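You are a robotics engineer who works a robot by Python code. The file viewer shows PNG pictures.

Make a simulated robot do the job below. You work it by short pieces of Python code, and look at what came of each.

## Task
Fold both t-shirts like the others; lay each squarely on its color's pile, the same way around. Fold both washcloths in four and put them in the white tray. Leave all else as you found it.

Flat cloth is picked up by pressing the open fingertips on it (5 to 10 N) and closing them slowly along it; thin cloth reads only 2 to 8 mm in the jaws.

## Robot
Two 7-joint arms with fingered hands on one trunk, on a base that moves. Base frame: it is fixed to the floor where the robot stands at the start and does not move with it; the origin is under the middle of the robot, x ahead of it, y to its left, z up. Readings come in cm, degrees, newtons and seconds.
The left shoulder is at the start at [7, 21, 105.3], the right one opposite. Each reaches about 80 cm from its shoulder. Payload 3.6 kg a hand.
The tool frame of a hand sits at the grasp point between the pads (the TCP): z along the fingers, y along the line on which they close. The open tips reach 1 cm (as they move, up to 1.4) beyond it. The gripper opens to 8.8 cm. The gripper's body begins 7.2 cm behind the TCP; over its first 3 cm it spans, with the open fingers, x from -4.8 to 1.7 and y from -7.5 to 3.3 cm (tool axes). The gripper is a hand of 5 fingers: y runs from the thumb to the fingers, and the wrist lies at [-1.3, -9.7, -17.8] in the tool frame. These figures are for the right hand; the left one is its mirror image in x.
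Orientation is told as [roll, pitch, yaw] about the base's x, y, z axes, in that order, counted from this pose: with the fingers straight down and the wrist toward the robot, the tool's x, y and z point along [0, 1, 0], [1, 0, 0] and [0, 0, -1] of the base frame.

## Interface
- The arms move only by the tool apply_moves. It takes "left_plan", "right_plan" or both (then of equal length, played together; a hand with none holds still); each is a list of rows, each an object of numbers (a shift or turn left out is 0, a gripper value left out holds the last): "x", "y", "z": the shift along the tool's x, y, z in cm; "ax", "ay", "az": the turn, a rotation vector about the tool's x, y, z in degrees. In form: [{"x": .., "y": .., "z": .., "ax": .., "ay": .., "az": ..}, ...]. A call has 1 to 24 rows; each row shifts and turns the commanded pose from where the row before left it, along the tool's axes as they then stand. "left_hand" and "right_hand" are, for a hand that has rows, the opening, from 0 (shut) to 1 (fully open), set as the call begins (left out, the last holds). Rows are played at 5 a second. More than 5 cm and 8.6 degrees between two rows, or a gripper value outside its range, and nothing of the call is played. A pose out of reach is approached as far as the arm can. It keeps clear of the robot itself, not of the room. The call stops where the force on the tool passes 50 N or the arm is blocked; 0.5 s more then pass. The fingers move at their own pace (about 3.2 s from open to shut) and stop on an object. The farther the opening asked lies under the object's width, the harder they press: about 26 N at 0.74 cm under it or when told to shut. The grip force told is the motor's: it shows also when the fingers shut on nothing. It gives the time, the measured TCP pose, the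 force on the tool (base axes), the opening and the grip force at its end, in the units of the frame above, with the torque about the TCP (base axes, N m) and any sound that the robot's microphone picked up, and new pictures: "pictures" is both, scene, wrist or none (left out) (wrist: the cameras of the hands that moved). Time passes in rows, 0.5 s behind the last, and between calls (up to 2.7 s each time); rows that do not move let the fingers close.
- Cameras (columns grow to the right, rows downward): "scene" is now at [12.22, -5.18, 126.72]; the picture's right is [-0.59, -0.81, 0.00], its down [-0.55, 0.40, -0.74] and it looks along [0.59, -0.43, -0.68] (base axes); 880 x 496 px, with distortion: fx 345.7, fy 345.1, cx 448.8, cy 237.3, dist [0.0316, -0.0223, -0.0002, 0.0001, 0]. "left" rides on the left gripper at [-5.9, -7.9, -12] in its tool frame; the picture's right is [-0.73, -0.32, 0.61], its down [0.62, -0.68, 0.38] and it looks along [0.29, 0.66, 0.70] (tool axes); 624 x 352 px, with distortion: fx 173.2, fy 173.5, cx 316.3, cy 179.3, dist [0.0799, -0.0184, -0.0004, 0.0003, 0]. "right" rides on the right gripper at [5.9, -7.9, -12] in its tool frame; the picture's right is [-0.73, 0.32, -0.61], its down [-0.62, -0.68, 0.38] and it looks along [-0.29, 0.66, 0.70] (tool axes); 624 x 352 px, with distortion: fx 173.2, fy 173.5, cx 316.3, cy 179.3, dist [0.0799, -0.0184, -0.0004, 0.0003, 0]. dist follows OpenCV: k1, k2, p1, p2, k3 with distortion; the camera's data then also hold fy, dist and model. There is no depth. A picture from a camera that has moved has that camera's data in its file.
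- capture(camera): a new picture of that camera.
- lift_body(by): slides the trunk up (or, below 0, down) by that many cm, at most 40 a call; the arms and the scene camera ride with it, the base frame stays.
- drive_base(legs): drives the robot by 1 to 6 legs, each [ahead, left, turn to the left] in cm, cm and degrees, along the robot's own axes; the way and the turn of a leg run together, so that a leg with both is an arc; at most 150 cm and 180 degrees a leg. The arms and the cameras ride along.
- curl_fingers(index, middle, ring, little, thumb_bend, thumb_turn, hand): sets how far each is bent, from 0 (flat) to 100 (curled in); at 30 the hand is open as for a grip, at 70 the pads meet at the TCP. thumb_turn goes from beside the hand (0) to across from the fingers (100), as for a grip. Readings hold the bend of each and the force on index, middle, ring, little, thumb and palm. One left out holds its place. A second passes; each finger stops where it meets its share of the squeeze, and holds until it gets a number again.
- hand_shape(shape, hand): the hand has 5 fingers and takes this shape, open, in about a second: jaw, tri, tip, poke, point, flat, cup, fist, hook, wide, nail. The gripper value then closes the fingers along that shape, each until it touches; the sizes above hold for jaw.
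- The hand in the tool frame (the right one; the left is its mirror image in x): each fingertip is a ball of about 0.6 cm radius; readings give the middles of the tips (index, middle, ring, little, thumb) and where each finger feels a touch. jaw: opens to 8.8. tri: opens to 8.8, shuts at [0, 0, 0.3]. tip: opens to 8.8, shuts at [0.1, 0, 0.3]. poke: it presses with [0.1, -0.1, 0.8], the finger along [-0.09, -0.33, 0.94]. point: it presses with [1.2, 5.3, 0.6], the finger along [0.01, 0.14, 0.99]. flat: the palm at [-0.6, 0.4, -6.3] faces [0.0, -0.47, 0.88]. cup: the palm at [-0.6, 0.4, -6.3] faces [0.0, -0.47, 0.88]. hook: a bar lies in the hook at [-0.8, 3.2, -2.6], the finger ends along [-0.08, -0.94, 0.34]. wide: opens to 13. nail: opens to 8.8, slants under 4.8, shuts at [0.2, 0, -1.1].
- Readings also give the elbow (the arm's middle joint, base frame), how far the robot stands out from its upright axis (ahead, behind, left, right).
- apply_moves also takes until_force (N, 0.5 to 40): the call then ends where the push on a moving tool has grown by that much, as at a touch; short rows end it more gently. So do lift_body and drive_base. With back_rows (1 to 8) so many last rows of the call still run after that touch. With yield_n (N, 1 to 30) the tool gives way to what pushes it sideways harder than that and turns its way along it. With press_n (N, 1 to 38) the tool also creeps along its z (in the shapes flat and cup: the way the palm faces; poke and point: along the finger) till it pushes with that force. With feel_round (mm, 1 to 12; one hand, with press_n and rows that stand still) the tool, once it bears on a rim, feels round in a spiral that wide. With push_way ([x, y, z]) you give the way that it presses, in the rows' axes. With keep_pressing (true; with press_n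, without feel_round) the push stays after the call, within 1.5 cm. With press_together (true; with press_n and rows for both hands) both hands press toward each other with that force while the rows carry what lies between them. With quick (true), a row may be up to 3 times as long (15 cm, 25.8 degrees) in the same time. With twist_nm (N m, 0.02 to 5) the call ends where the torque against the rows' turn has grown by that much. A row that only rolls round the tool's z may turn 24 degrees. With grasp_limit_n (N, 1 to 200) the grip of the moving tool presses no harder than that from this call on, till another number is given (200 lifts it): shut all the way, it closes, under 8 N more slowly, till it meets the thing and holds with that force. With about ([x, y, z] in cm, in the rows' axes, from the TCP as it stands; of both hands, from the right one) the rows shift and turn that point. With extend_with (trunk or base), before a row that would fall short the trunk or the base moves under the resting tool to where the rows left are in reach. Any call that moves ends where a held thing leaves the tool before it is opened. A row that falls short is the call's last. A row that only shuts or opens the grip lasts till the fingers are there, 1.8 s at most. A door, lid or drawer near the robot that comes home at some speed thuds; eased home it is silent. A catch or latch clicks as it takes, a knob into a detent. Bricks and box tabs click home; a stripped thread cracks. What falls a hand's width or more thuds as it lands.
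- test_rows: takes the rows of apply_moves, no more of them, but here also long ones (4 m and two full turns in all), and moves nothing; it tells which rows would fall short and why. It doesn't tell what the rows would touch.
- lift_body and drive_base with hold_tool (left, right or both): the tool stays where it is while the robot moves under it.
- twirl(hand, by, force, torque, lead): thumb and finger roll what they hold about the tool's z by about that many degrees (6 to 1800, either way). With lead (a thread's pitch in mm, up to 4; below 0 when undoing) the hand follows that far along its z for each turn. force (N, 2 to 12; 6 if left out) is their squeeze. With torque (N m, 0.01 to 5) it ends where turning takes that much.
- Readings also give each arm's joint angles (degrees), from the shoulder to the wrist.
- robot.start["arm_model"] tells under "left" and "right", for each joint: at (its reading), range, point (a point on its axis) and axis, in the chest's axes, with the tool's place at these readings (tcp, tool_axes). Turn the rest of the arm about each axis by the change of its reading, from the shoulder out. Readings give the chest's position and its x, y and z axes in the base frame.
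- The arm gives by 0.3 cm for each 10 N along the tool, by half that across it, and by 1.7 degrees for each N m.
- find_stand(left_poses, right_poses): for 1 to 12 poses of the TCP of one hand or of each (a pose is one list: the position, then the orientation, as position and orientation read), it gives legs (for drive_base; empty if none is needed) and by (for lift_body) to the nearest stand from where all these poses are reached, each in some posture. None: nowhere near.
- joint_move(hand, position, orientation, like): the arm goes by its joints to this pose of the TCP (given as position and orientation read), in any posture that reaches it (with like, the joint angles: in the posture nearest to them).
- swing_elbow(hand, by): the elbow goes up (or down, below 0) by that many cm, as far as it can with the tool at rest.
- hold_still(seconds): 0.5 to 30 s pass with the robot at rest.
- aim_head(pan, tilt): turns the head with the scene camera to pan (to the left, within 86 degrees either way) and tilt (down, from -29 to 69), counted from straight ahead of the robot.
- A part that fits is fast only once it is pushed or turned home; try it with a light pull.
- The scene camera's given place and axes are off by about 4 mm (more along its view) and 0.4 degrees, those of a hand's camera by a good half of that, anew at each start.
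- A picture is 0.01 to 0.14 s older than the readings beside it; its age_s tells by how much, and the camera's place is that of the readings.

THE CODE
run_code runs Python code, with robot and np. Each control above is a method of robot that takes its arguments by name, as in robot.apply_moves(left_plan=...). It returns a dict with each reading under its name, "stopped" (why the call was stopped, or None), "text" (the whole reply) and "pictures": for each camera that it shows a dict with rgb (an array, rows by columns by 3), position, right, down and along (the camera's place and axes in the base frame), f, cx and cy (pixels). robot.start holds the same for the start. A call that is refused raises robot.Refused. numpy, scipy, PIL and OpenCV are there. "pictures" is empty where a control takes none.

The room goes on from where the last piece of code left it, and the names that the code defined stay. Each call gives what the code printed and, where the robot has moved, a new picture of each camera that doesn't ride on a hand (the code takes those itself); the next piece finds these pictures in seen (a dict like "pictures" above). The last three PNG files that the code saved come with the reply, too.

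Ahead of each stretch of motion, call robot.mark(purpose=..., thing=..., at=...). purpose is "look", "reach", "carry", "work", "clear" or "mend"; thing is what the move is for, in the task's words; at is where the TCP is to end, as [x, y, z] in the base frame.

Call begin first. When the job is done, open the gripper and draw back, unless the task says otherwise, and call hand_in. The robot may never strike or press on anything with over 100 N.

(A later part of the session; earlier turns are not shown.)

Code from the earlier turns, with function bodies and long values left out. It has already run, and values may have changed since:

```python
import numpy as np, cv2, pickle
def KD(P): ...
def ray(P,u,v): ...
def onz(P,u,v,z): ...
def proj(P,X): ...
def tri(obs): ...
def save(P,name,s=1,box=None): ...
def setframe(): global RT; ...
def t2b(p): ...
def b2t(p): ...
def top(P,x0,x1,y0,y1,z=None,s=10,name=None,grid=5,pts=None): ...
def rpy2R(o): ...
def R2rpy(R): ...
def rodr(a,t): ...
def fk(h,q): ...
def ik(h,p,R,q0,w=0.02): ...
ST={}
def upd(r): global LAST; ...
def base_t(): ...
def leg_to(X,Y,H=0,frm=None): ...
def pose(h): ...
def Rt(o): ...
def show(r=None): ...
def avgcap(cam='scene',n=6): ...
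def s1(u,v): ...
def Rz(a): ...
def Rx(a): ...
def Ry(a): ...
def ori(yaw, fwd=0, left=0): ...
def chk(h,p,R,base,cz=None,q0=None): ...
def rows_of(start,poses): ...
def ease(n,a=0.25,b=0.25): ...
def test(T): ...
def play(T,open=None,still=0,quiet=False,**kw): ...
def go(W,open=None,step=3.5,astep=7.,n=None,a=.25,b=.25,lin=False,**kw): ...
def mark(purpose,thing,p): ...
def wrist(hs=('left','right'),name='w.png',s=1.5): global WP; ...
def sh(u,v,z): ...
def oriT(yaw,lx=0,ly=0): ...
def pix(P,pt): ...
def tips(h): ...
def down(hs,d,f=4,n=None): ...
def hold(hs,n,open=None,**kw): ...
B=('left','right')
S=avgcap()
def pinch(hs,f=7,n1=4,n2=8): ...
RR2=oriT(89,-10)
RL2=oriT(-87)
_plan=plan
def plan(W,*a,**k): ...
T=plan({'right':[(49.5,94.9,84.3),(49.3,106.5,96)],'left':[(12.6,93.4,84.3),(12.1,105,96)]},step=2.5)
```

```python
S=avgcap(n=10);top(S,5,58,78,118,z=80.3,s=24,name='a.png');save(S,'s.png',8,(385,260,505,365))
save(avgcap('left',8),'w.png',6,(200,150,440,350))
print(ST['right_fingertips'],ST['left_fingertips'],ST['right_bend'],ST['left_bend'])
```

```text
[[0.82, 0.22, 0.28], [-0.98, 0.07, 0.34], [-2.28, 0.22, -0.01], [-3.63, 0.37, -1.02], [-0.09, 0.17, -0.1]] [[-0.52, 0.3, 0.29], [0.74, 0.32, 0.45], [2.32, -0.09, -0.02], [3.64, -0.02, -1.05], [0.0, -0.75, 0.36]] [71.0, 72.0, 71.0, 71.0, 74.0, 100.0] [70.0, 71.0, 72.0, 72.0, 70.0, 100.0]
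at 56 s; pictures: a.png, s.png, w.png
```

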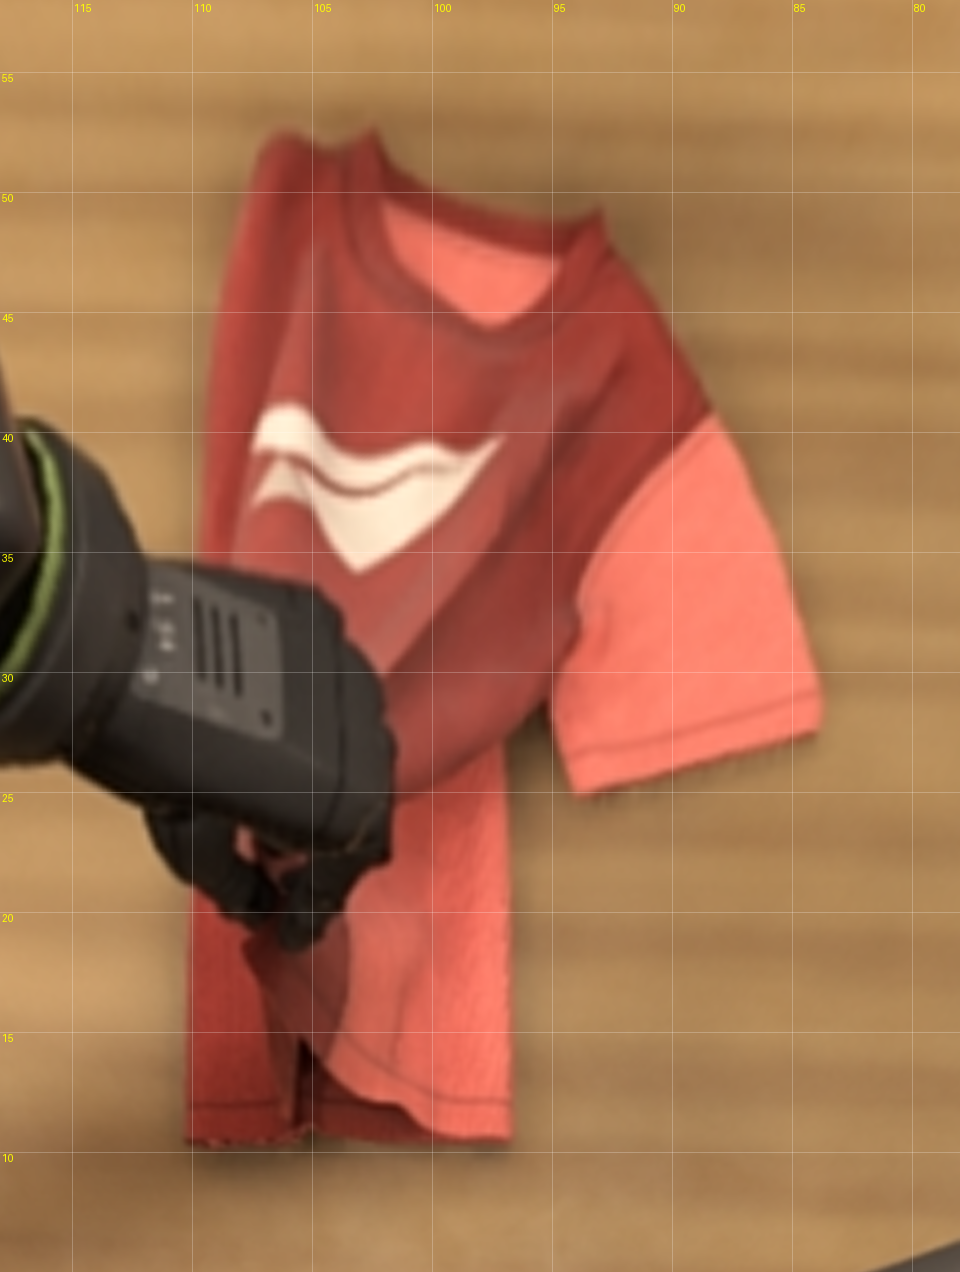

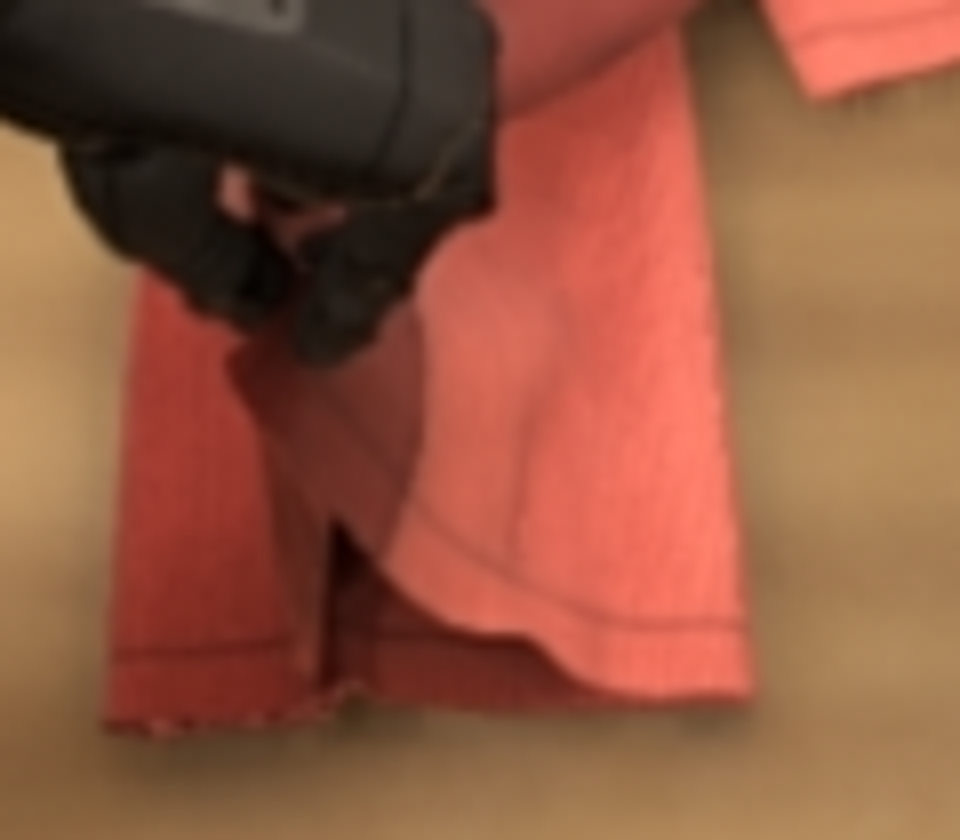

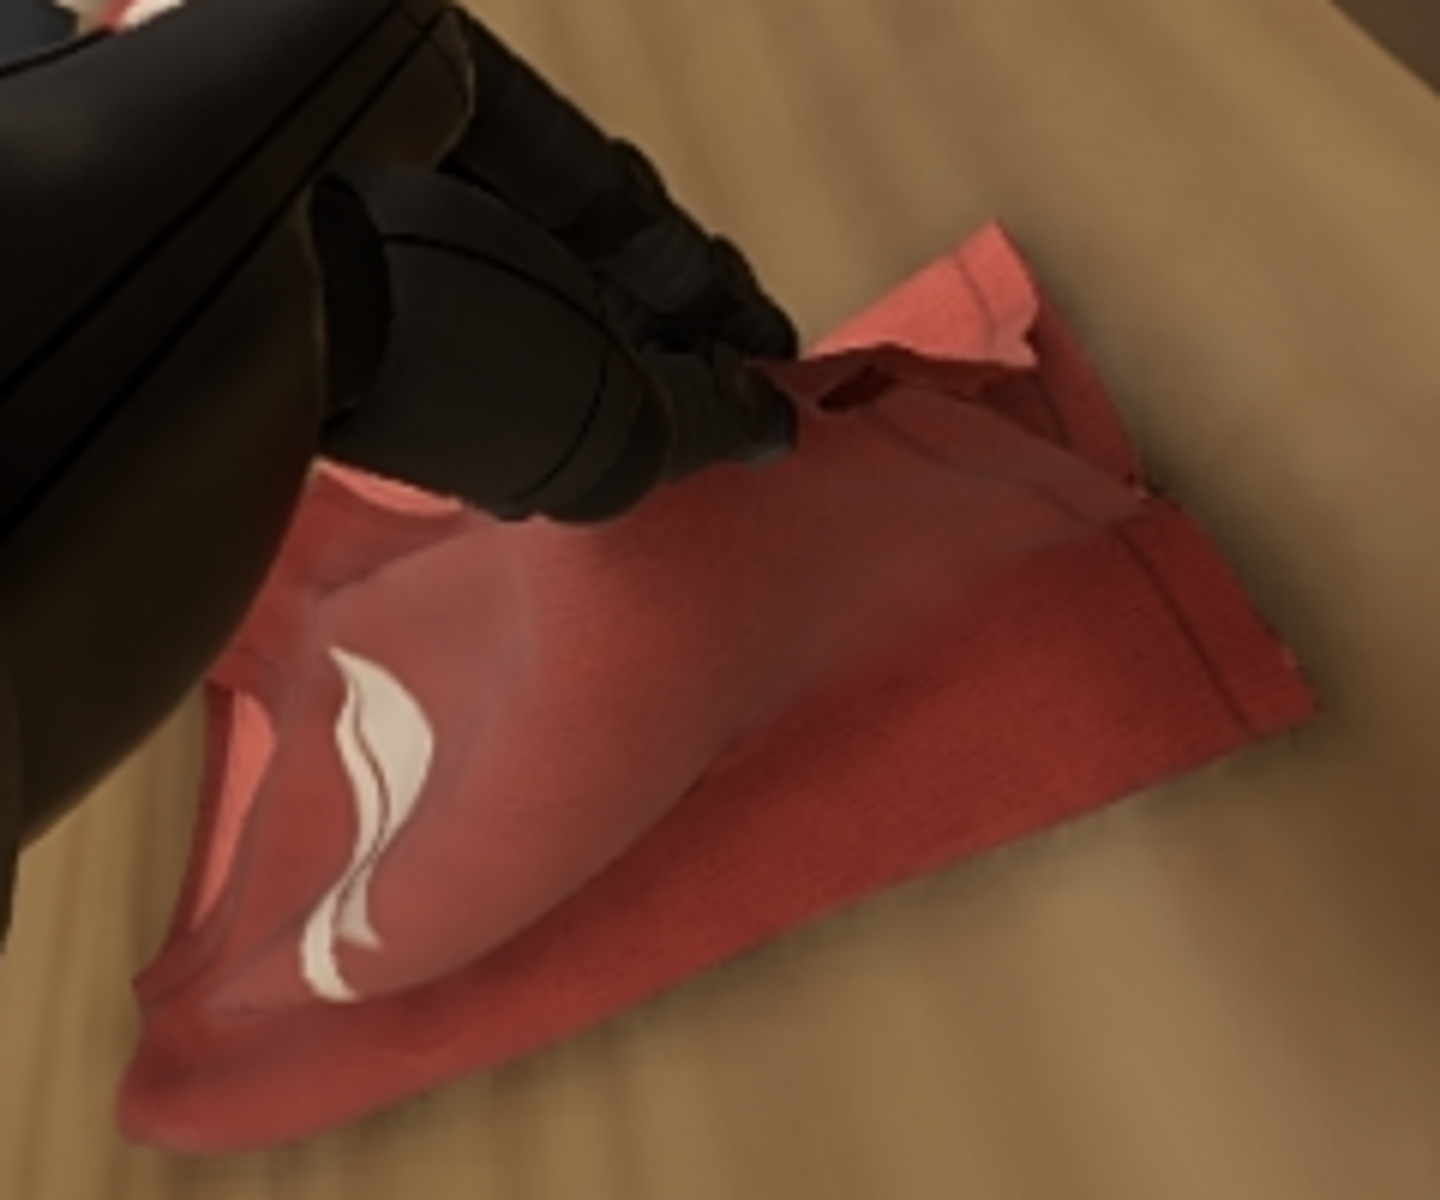

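```python
def onX(P,u,v,X):
    o,d=ray(P,u,v);o=b2t(o);d=d@RT;return o+d*(X-o[0])/d[0]
for X in (10,10.5,11,12): print(onX(S,385+382/8-.5,260+565/8-.5,X).round(1),onX(S,385+228/8-.5,260+362/8-.5,X).round(1))
Lw=avgcap('left',3)
for u,v in ((885,347),(1035,365),(960,365)): print(b2t(tri([(S,385+382/8-.5,260+565/8-.5),(Lw,200+u/6-.5,150+v/6-.5)])).round(1))
```

```text
[ 10.  104.1  89.9] [ 10.  106.2  98.6]
[ 10.5 104.2  88.6] [ 10.5 106.3  97.6]
[ 11.  104.2  87.3] [ 11.  106.4  96.5]
[ 12.  104.3  84.7] [ 12.  106.6  94.3]
[ 10.2 104.   91.8]
[  9.8 104.3  89.4]
[ 10.3 104.1  90. ]
at 56 s; pictures: none, as the robot has not moved
```

```python
mark("mend","red t-shirt, lay right side out again",(12.4,91.5,86))
T=plan({'left':[(12.3,98,93),(12.4,91.5,87.5),(12.4,91.5,85.8)],'right':[(48,99,92),(46.5,94,88),((46,93,87),oriT(75,-3))]},step=2.2)
play(T,open={'right':6.5});wrist();S=avgcap();top(S,5,58,78,118,z=80.3,s=18,name='a.png');
```

```text
t 59.1 stopped None base [-21.  101.3  19.8] chest z 118.4
  left [12.28 91.43 85.87] [  0.2  -0.2 -86.8] F [-0.2  0.5  0.4] open 0.0 gf 26.3 ff [0.0, 0.0, 0.1, 0.0, 0.0, 0.0] q [73, -2, -102, 99, 73, -45, -4]
  right [45.94 92.97 86.89] [-2.9  0.1 74.8] F [ 0.2 -0.  -0.2] open 6.59 gf 0.0 ff [0.0, 0.0, 0.0, 0.0, 0.1, 0.0] q [75, 52, -91, 69, 114, -46, -54]
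   ["left joints allow a turn about the tool's z of: [70.0, -60.0]", "right joints allow a turn about the tool's z of: [20.0, -40.0]"]
at 59 s; pictures: scene, w.png, a.png
```

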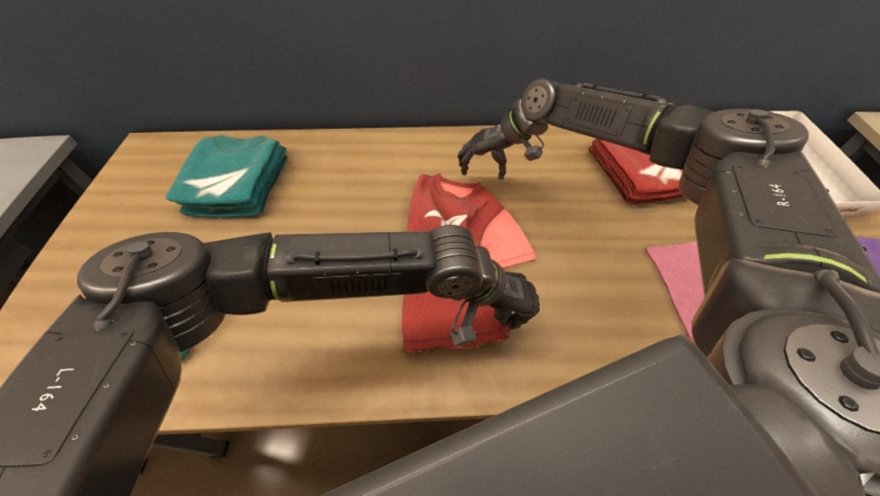

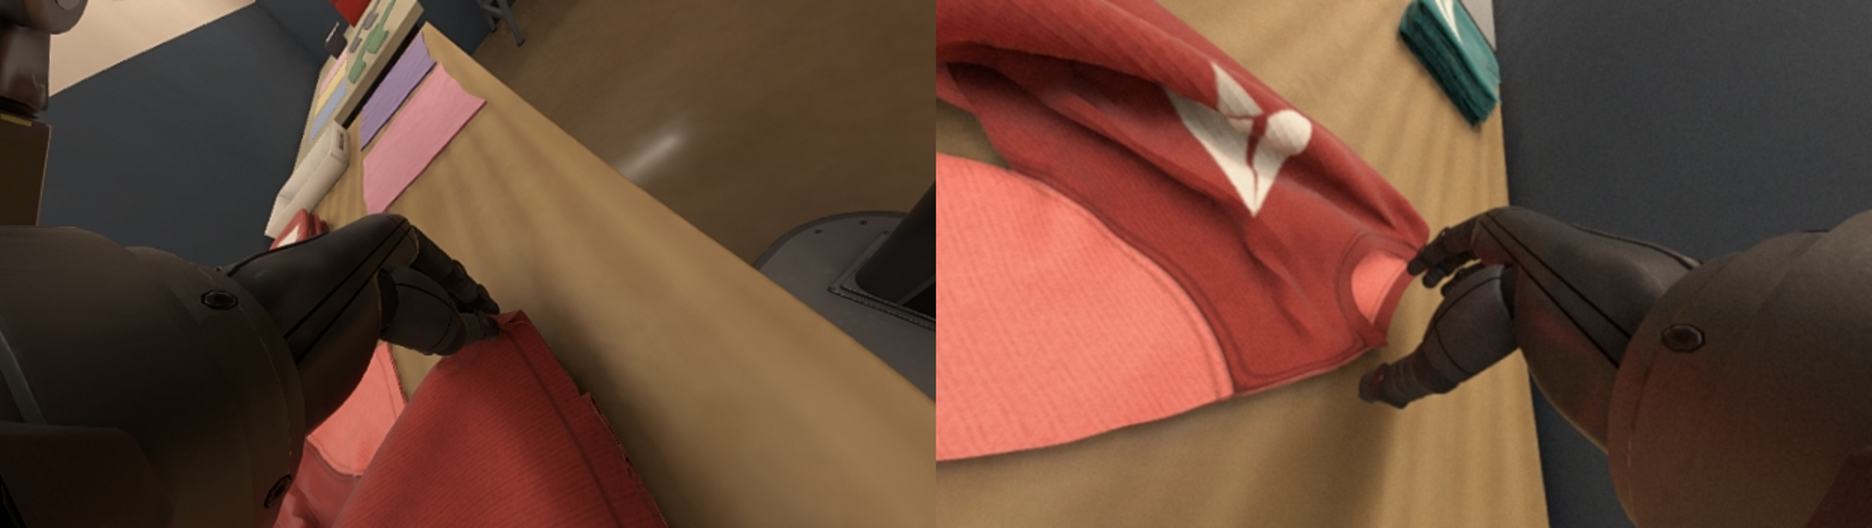

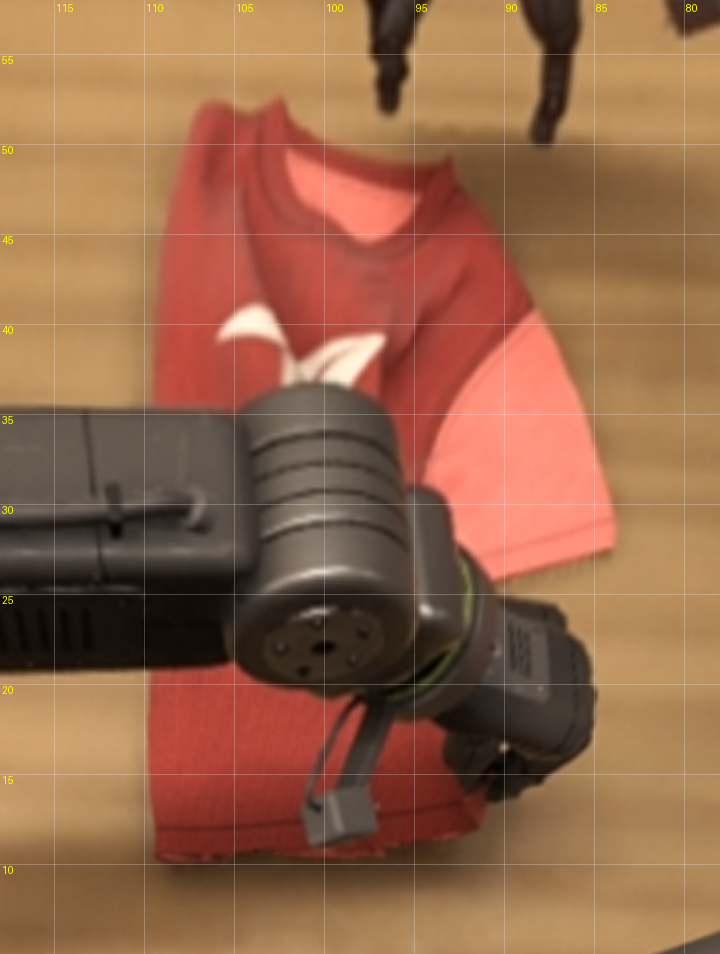

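```python
go({'left':[(12.3,91.8,84.4),(12.3,93.3,83.0),(12.3,95.5,82.4)]},step=1.5,quiet=True)
hold(('left',),3,open=2.5)
go({'left':[(12.3,95.5,86.5),(12.3,94.5,88)]},step=2.5,open=6.0)
wrist();S=avgcap();top(S,5,58,78,118,z=80.3,s=18,name='a.png');top(WP['left'],3,25,83,110,z=80.5,s=30,name='b.png');
```

```text
t 61.9 stopped None base [-21.  101.3  19.8] chest z 118.4
  left [12.32 95.5  82.39] [  0.2  -0.2 -86.7] F [0.3 0.1 0. ] open 2.54 gf 0.1 ff [0.0, 0.0, 0.0, 0.0, 0.0, 0.0] q [70, 5, -104, 101, 72, -42, -9]
  right [45.94 92.97 86.9 ] [-2.9  0.1 74.8] F [ 0.2  0.1 -0.3] open 6.59 gf 0.0 ff [0.0, 0.0, 0.1, 0.0, 0.0, 0.1] q [75, 52, -91, 69, 114, -46, -54]
   ["left joints allow a turn about the tool's z of: [80.0, -70.0]"]
t 63.1 stopped None base [-21.  101.3  19.8] chest z 118.29
  left [12.36 94.54 87.94] [  0.2  -0.2 -86.7] F [-0.5  0.2 -0.2] open 5.99 gf 0.0 ff [0.1, 0.0, 0.1, 0.0, 0.0, 0.0] q [76, 4, -100, 105, 76, -46, -5]
  right [45.94 92.97 86.9 ] [-2.9  0.1 74.8] F [ 0.2 -0.1 -0.3] open 6.59 gf 0.1 ff [0.1, 0.0, 0.0, 0.0, 0.1, 0.0] q [75, 53, -91, 69, 114, -46, -53]
   ["left joints allow a turn about the tool's z of: [80.0, -90.0]"]
at 63 s; pictures: scene, w.png, a.png, b.png
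```

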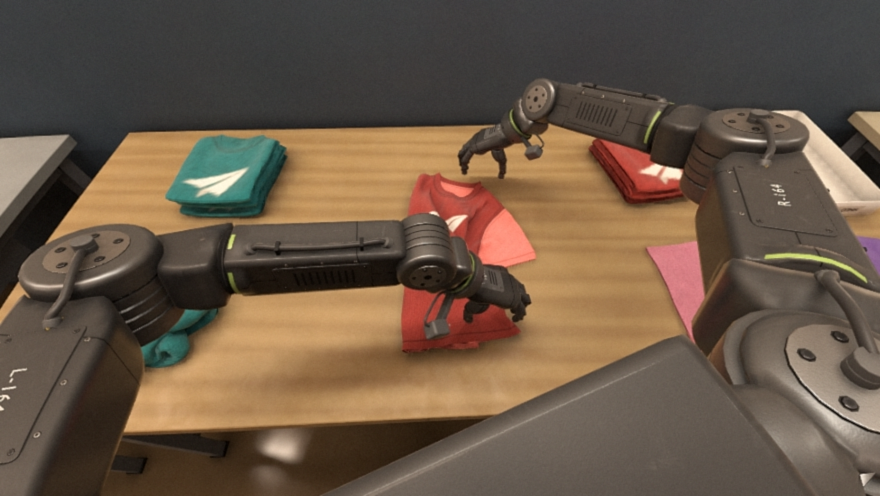

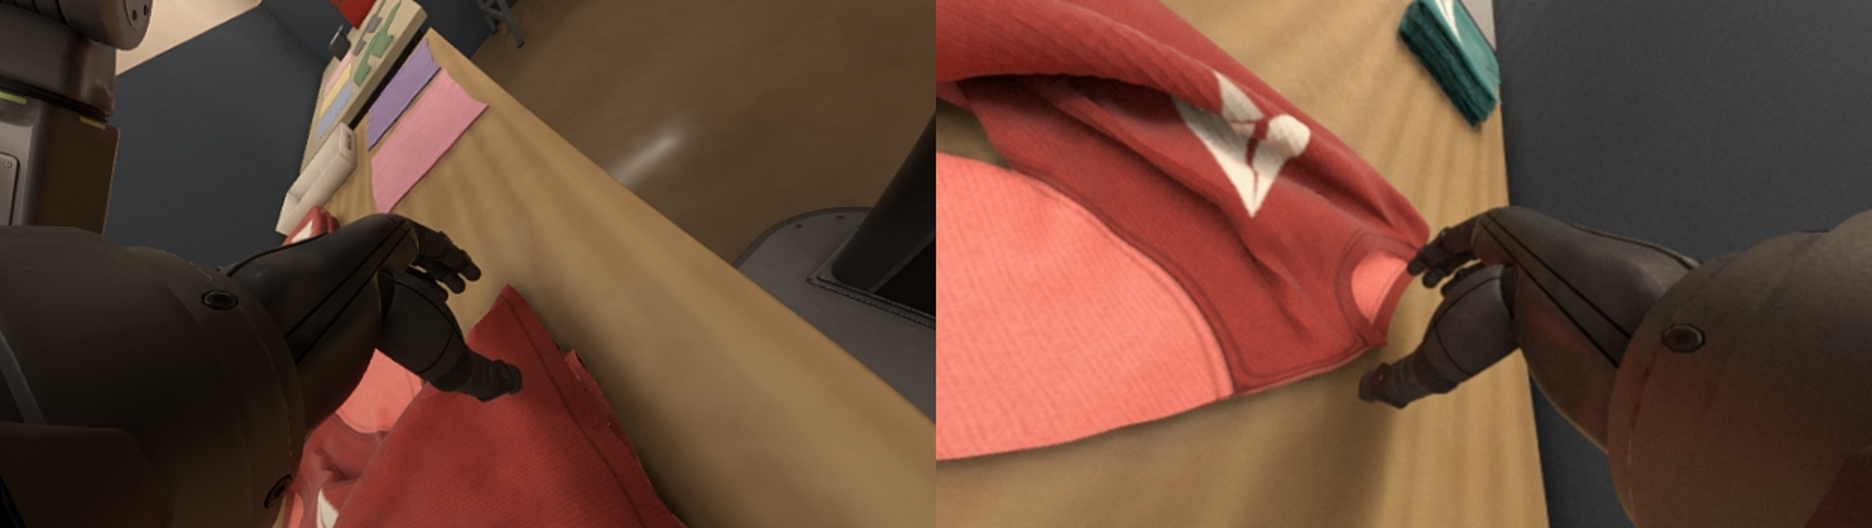

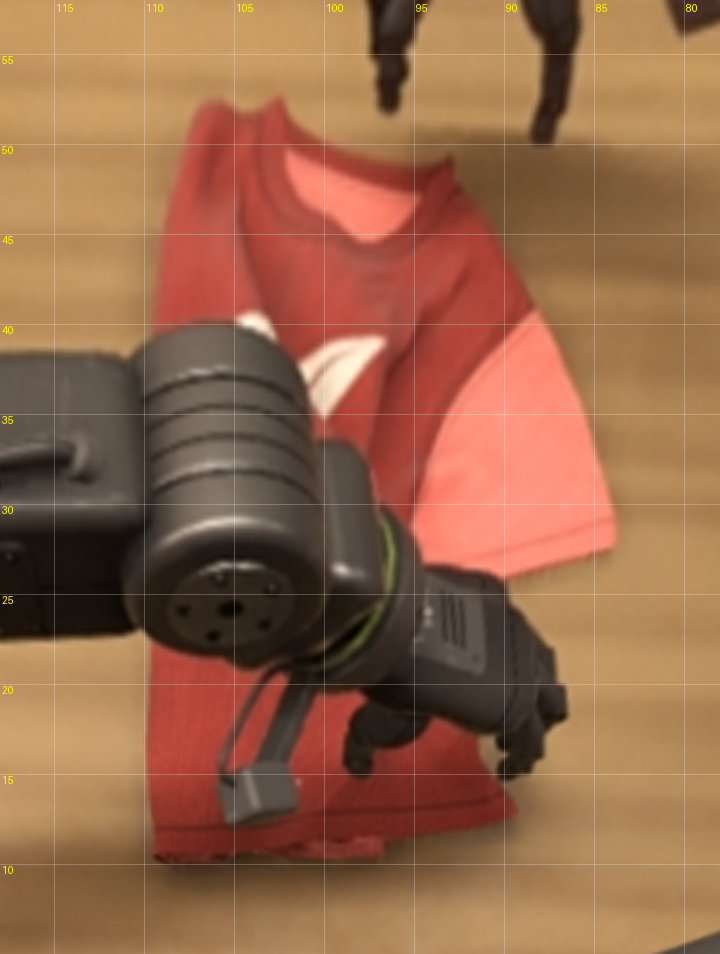

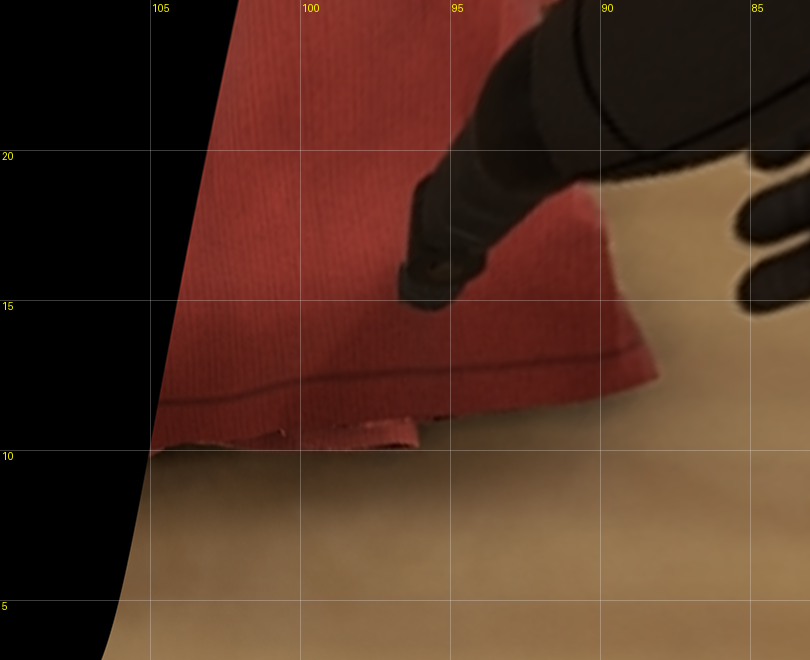

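```python
mark("mend","red t-shirt, take seam corner and shoulder",(13.8,91.6,81.3))
go({'left':[((13.8,91.6,84),oriT(-87)),(13.8,91.6,81.7)],'right':[((43.3,92.7,84),oriT(57,0)),(43.3,92.7,81.7)]},step=2.5,open={'left':5.8,'right':6.2},quiet=True)
pinch(B,f=9,n1=5,n2=10)
print(ST['right_fingertips'],ST['left_fingertips'])
wrist();S=avgcap();top(S,5,58,78,118,z=80.3,s=18,name='a.png');
```

```text
t 66.4 stopped None base [-21.  101.3  19.8] chest z 118.38
  left [13.63 91.49 81.06] [  0.1   0.3 -87.3] F [ 0.5 -0.4 10.4] open 6.05 gf 0.1 ff [0.1, 1.1, 0.0, 0.1, 0.1, 0.0] q [63, -2, -99, 90, 71, -47, -15]
  right [43.34 92.81 81.02] [-0.1 -0.3 57.1] F [-1.1 -1.   9.8] open 6.03 gf 0.1 ff [0.0, 0.1, 0.0, 0.0, 0.0, 0.0] q [73, 55, -102, 77, 102, -28, -25]
   ["left joints allow a turn about the tool's z of: [60.0, -70.0]", "right joints allow a turn about the tool's z of: [0.0, -60.0]"]
t 71.5 stopped None base [-21.  101.3  19.8] chest z 118.38
  left [13.65 91.53 81.02] [  0.1   0.  -87.3] F [-0.2  2.9  9.3] open 0.0 gf 26.3 ff [0.0, 0.0, 0.0, 0.0, 0.1, 0.0] q [62, -2, -99, 90, 71, -47, -15]
  right [43.34 92.75 81.13] [-0.1 -0.2 57. ] F [ 0.2 -1.3  8.7] open 0.0 gf 25.5 ff [0.1, 0.1, 0.1, 0.0, 0.0, 0.1] q [74, 55, -102, 78, 102, -28, -25]
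   ["left joints allow a turn about the tool's z of: [60.0, -70.0]", "right joints allow a turn about the tool's z of: [0.0, -60.0]"]
[[0.45, 0.12, 0.32], [-0.92, 0.06, 0.41], [-2.36, -0.01, -0.04], [-3.5, 0.04, -0.99], [-0.08, -1.25, 0.33]] [[-0.46, -0.11, 0.21], [0.95, -0.25, 0.2], [2.26, -0.13, 0.14], [3.58, -0.04, -0.99], [0.02, -1.48, 0.27]]
at 72 s; pictures: scene, w.png, a.png
```

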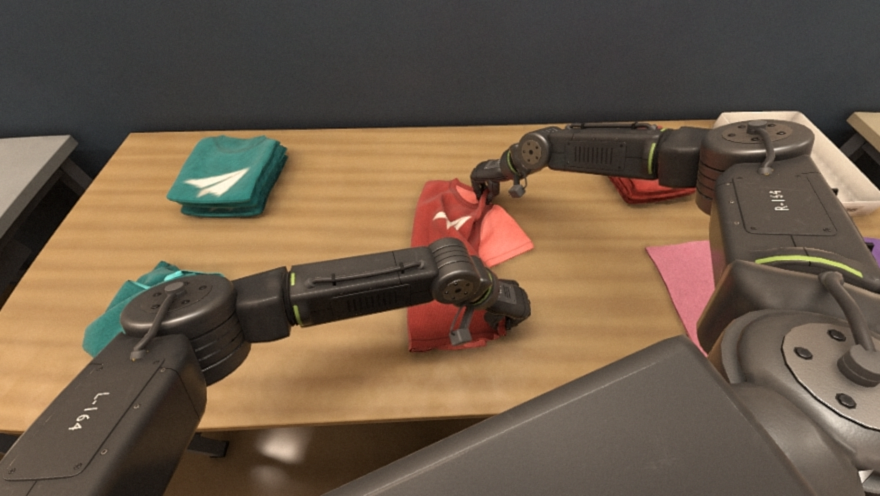

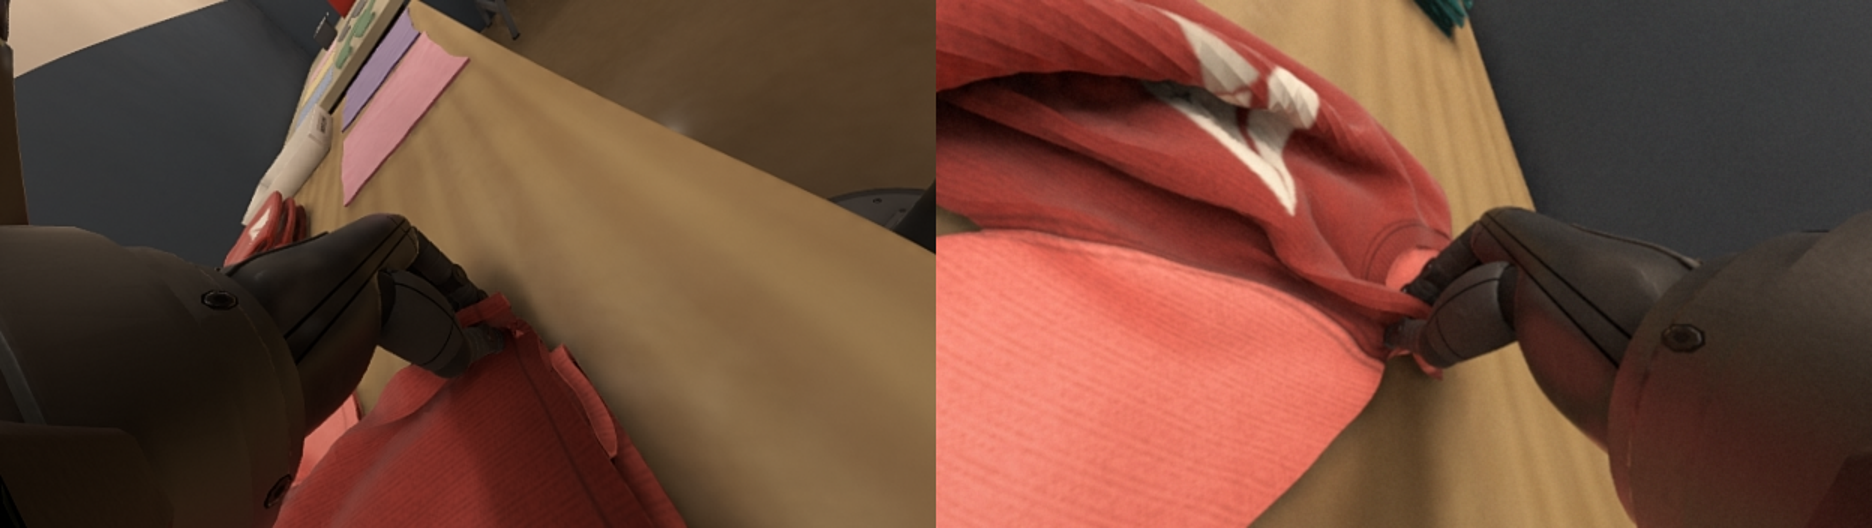

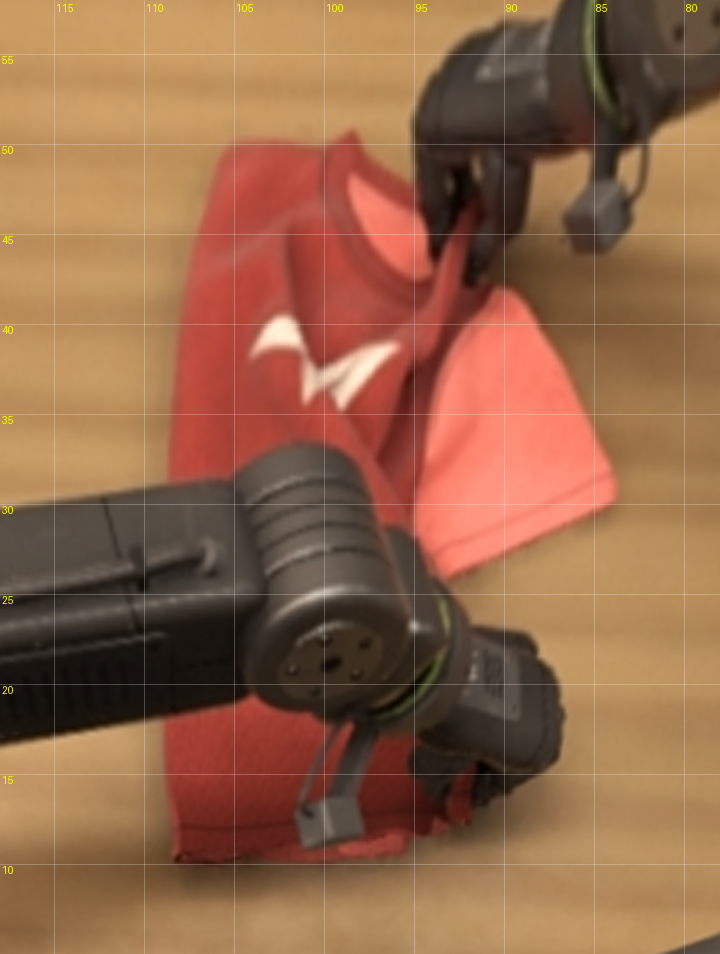

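```python
mark("mend","red t-shirt, pull right side flat",(12.8,87,82.5))
T=plan({'left':[(13.5,91,82.6),(12.8,87,82.8)],'right':[((44.2,92.6,82.8),oriT(63,-2)),((50.0,92.5,83),oriT(88,-10))]},step=1.8,astep=6)
test(T);play(T)
print(ST['right_fingertips'],ST['left_fingertips'])
wrist();S=avgcap();top(S,5,58,75,118,z=80.3,s=18,name='a.png');save(avgcap('left',8),'b.png',5,(220,130,470,352))
```

```text
7 rows: every row is in reach
left fingertips at the last pose, as now bent (base frame): [[105.2, 50.2, 82.3], [106.5, 49.7, 82.3], [107.8, 49.0, 82.4], [108.9, 48.4, 83.5], [106.2, 51.2, 82.3]]
right fingertips at the last pose, as now bent (base frame): [[141.1, 39.0, 82.1], [142.4, 38.4, 82.3], [143.6, 37.6, 82.9], [144.4, 37.2, 84.1], [141.1, 37.6, 82.2]]
t 74.3 stopped None base [-21.  101.3  19.8] chest z 118.25
  left [12.91 87.   82.49] [  0.   -0.2 -87.3] F [-0.1  0.4  0. ] open 0.0 gf 26.0 ff [0.0, 0.1, 0.1, 0.0, 0.0, 0.0] q [57, -8, -93, 87, 65, -54, -13]
  right [50.03 92.46 82.56] [-10.2   0.1  88.1] F [-0.8 -0.2 -0.2] open 0.0 gf 25.7 ff [0.0, 0.0, 0.1, 0.0, 0.0, 0.1] q [68, 40, -84, 43, 121, -54, -86]
   ["left joints allow a turn about the tool's z of: [40.0, -60.0]", "right joints allow a turn about the tool's z of: [30.0, -10.0]"]
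[[0.49, 0.19, 0.3], [-0.9, 0.09, 0.52], [-2.39, -0.04, 0.09], [-3.5, 0.04, -0.99], [-0.01, -1.05, 0.3]] [[-0.46, -0.11, 0.21], [0.95, -0.27, 0.28], [2.26, -0.13, 0.14], [3.58, -0.04, -0.99], [-0.05, -1.44, 0.1]]
at 75 s; pictures: scene, w.png, a.png, b.png
```

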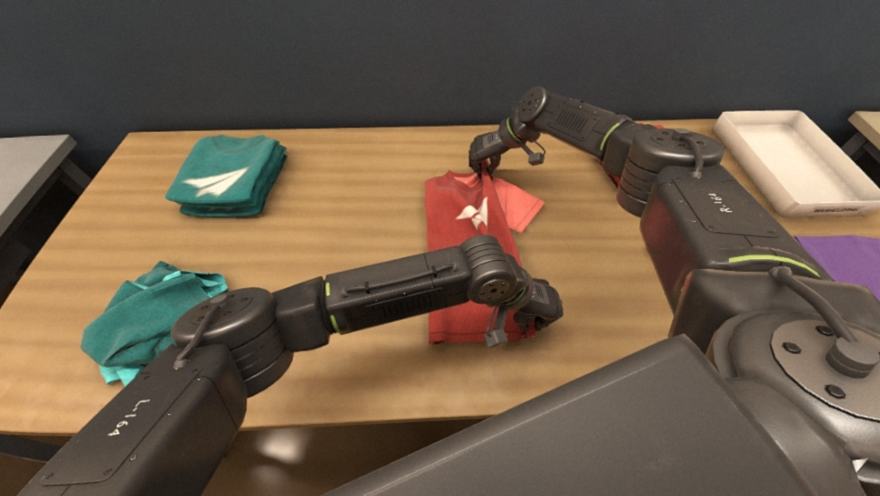

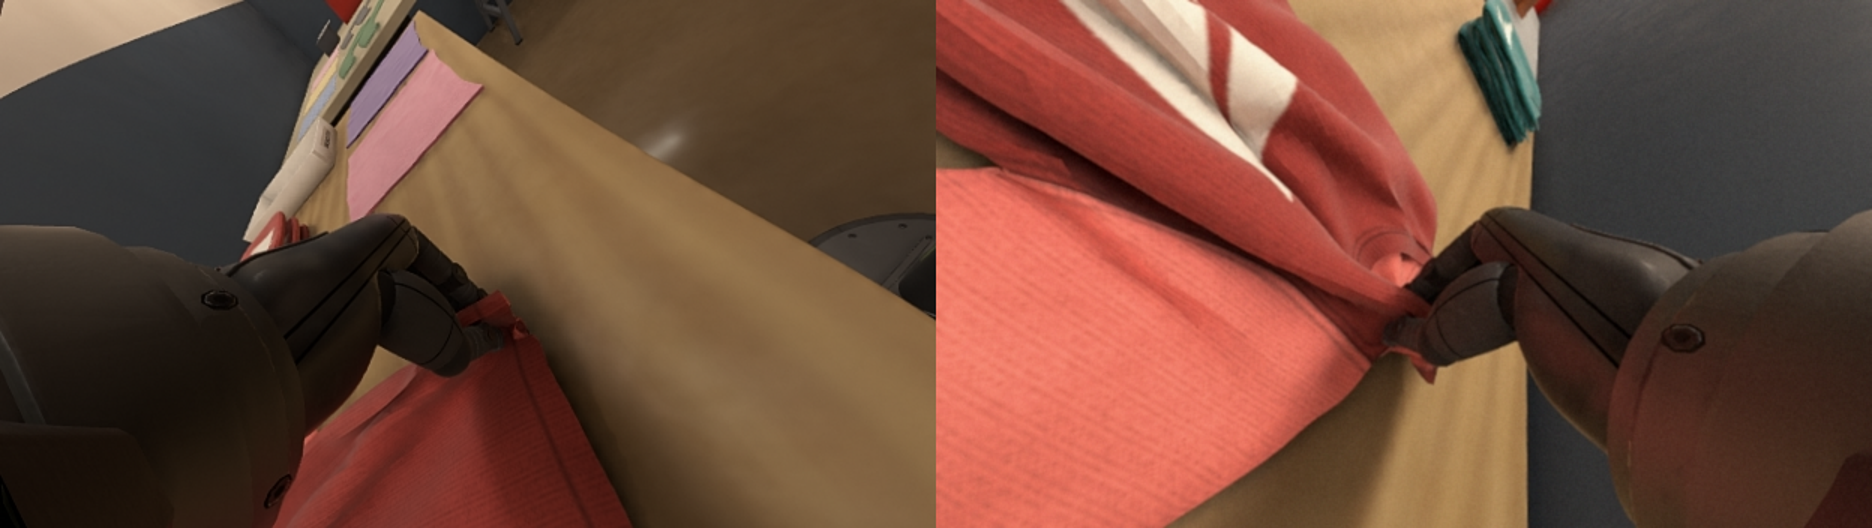

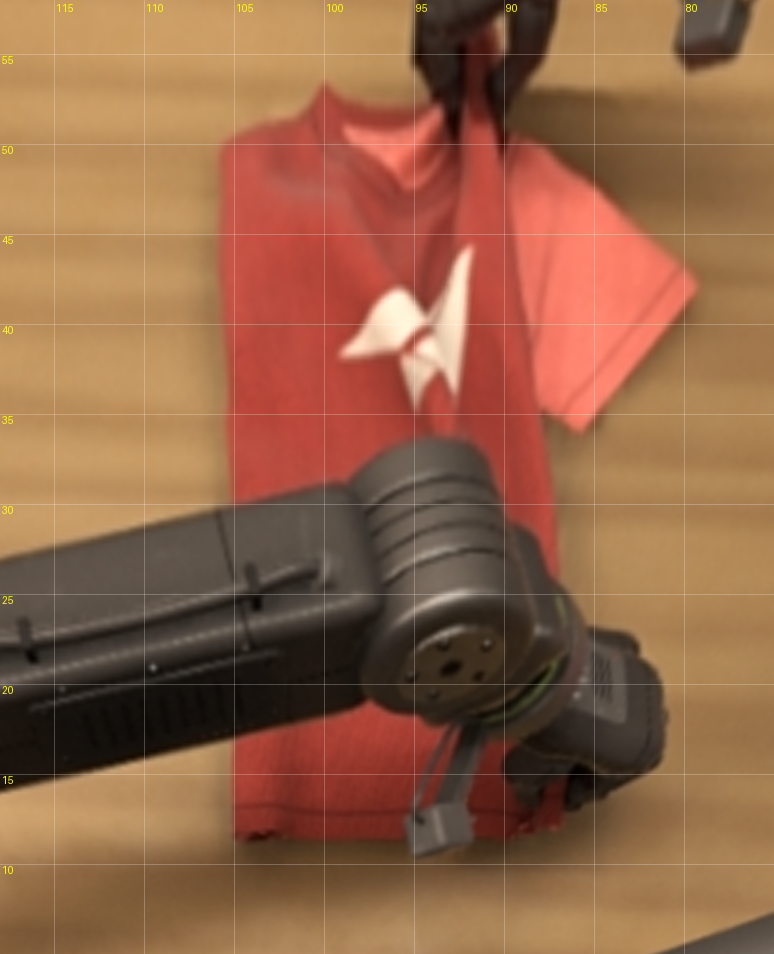

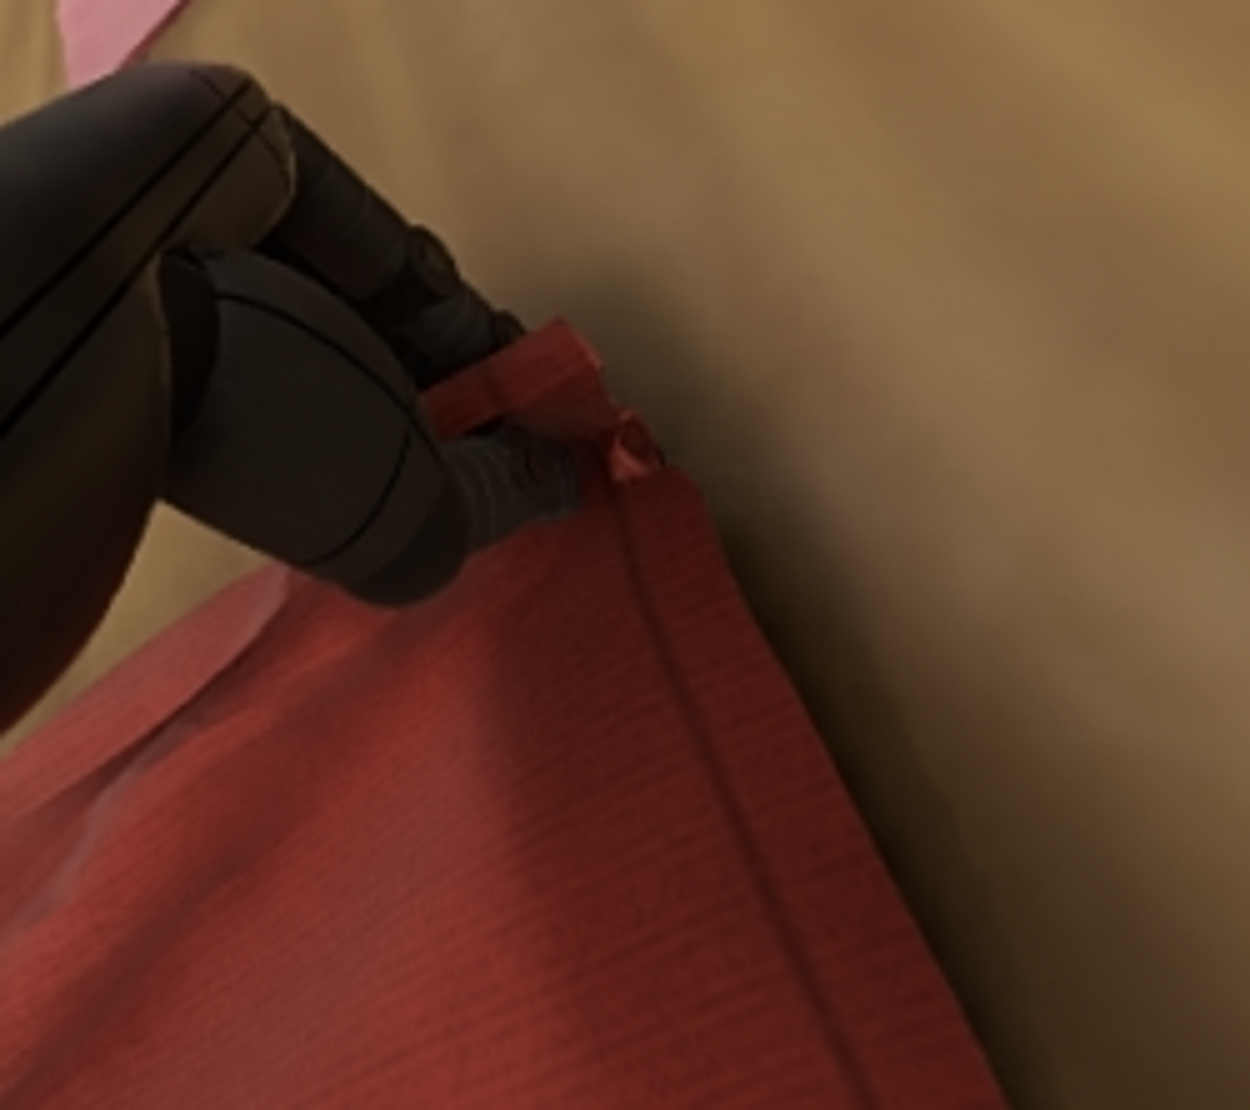

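```python
go({'left':[(12.9,86.3,82.6),(12.9,84,83.2),(12.9,83,85),(12.8,86,87.5)]},step=1.4,open=6.5,a=.5)
wrist();S=avgcap();top(S,5,58,75,118,z=80.3,s=18,name='a.png');save(avgcap('left',8),'b.png',5,(220,130,470,352))
```

```text
t 76.8 stopped None base [-21.  101.3  19.8] chest z 118.25
  left [12.79 85.94 87.48] [  0.   -0.2 -87.3] F [-0.1  0.2  0.5] open 6.44 gf 0.1 ff [0.1, 0.1, 0.0, 0.0, 0.1, 0.0] q [60, -10, -89, 91, 66, -59, -9]
  right [50.04 92.45 82.54] [-10.2   0.1  88.1] F [-0.5 -0.1 -0.1] open 0.0 gf 26.1 ff [0.1, 0.0, 0.1, 0.0, 0.1, 0.0] q [68, 40, -84, 43, 121, -54, -86]
   ["left joints allow a turn about the tool's z of: [40.0, -70.0]"]
at 77 s; pictures: scene, w.png, a.png, b.png
```

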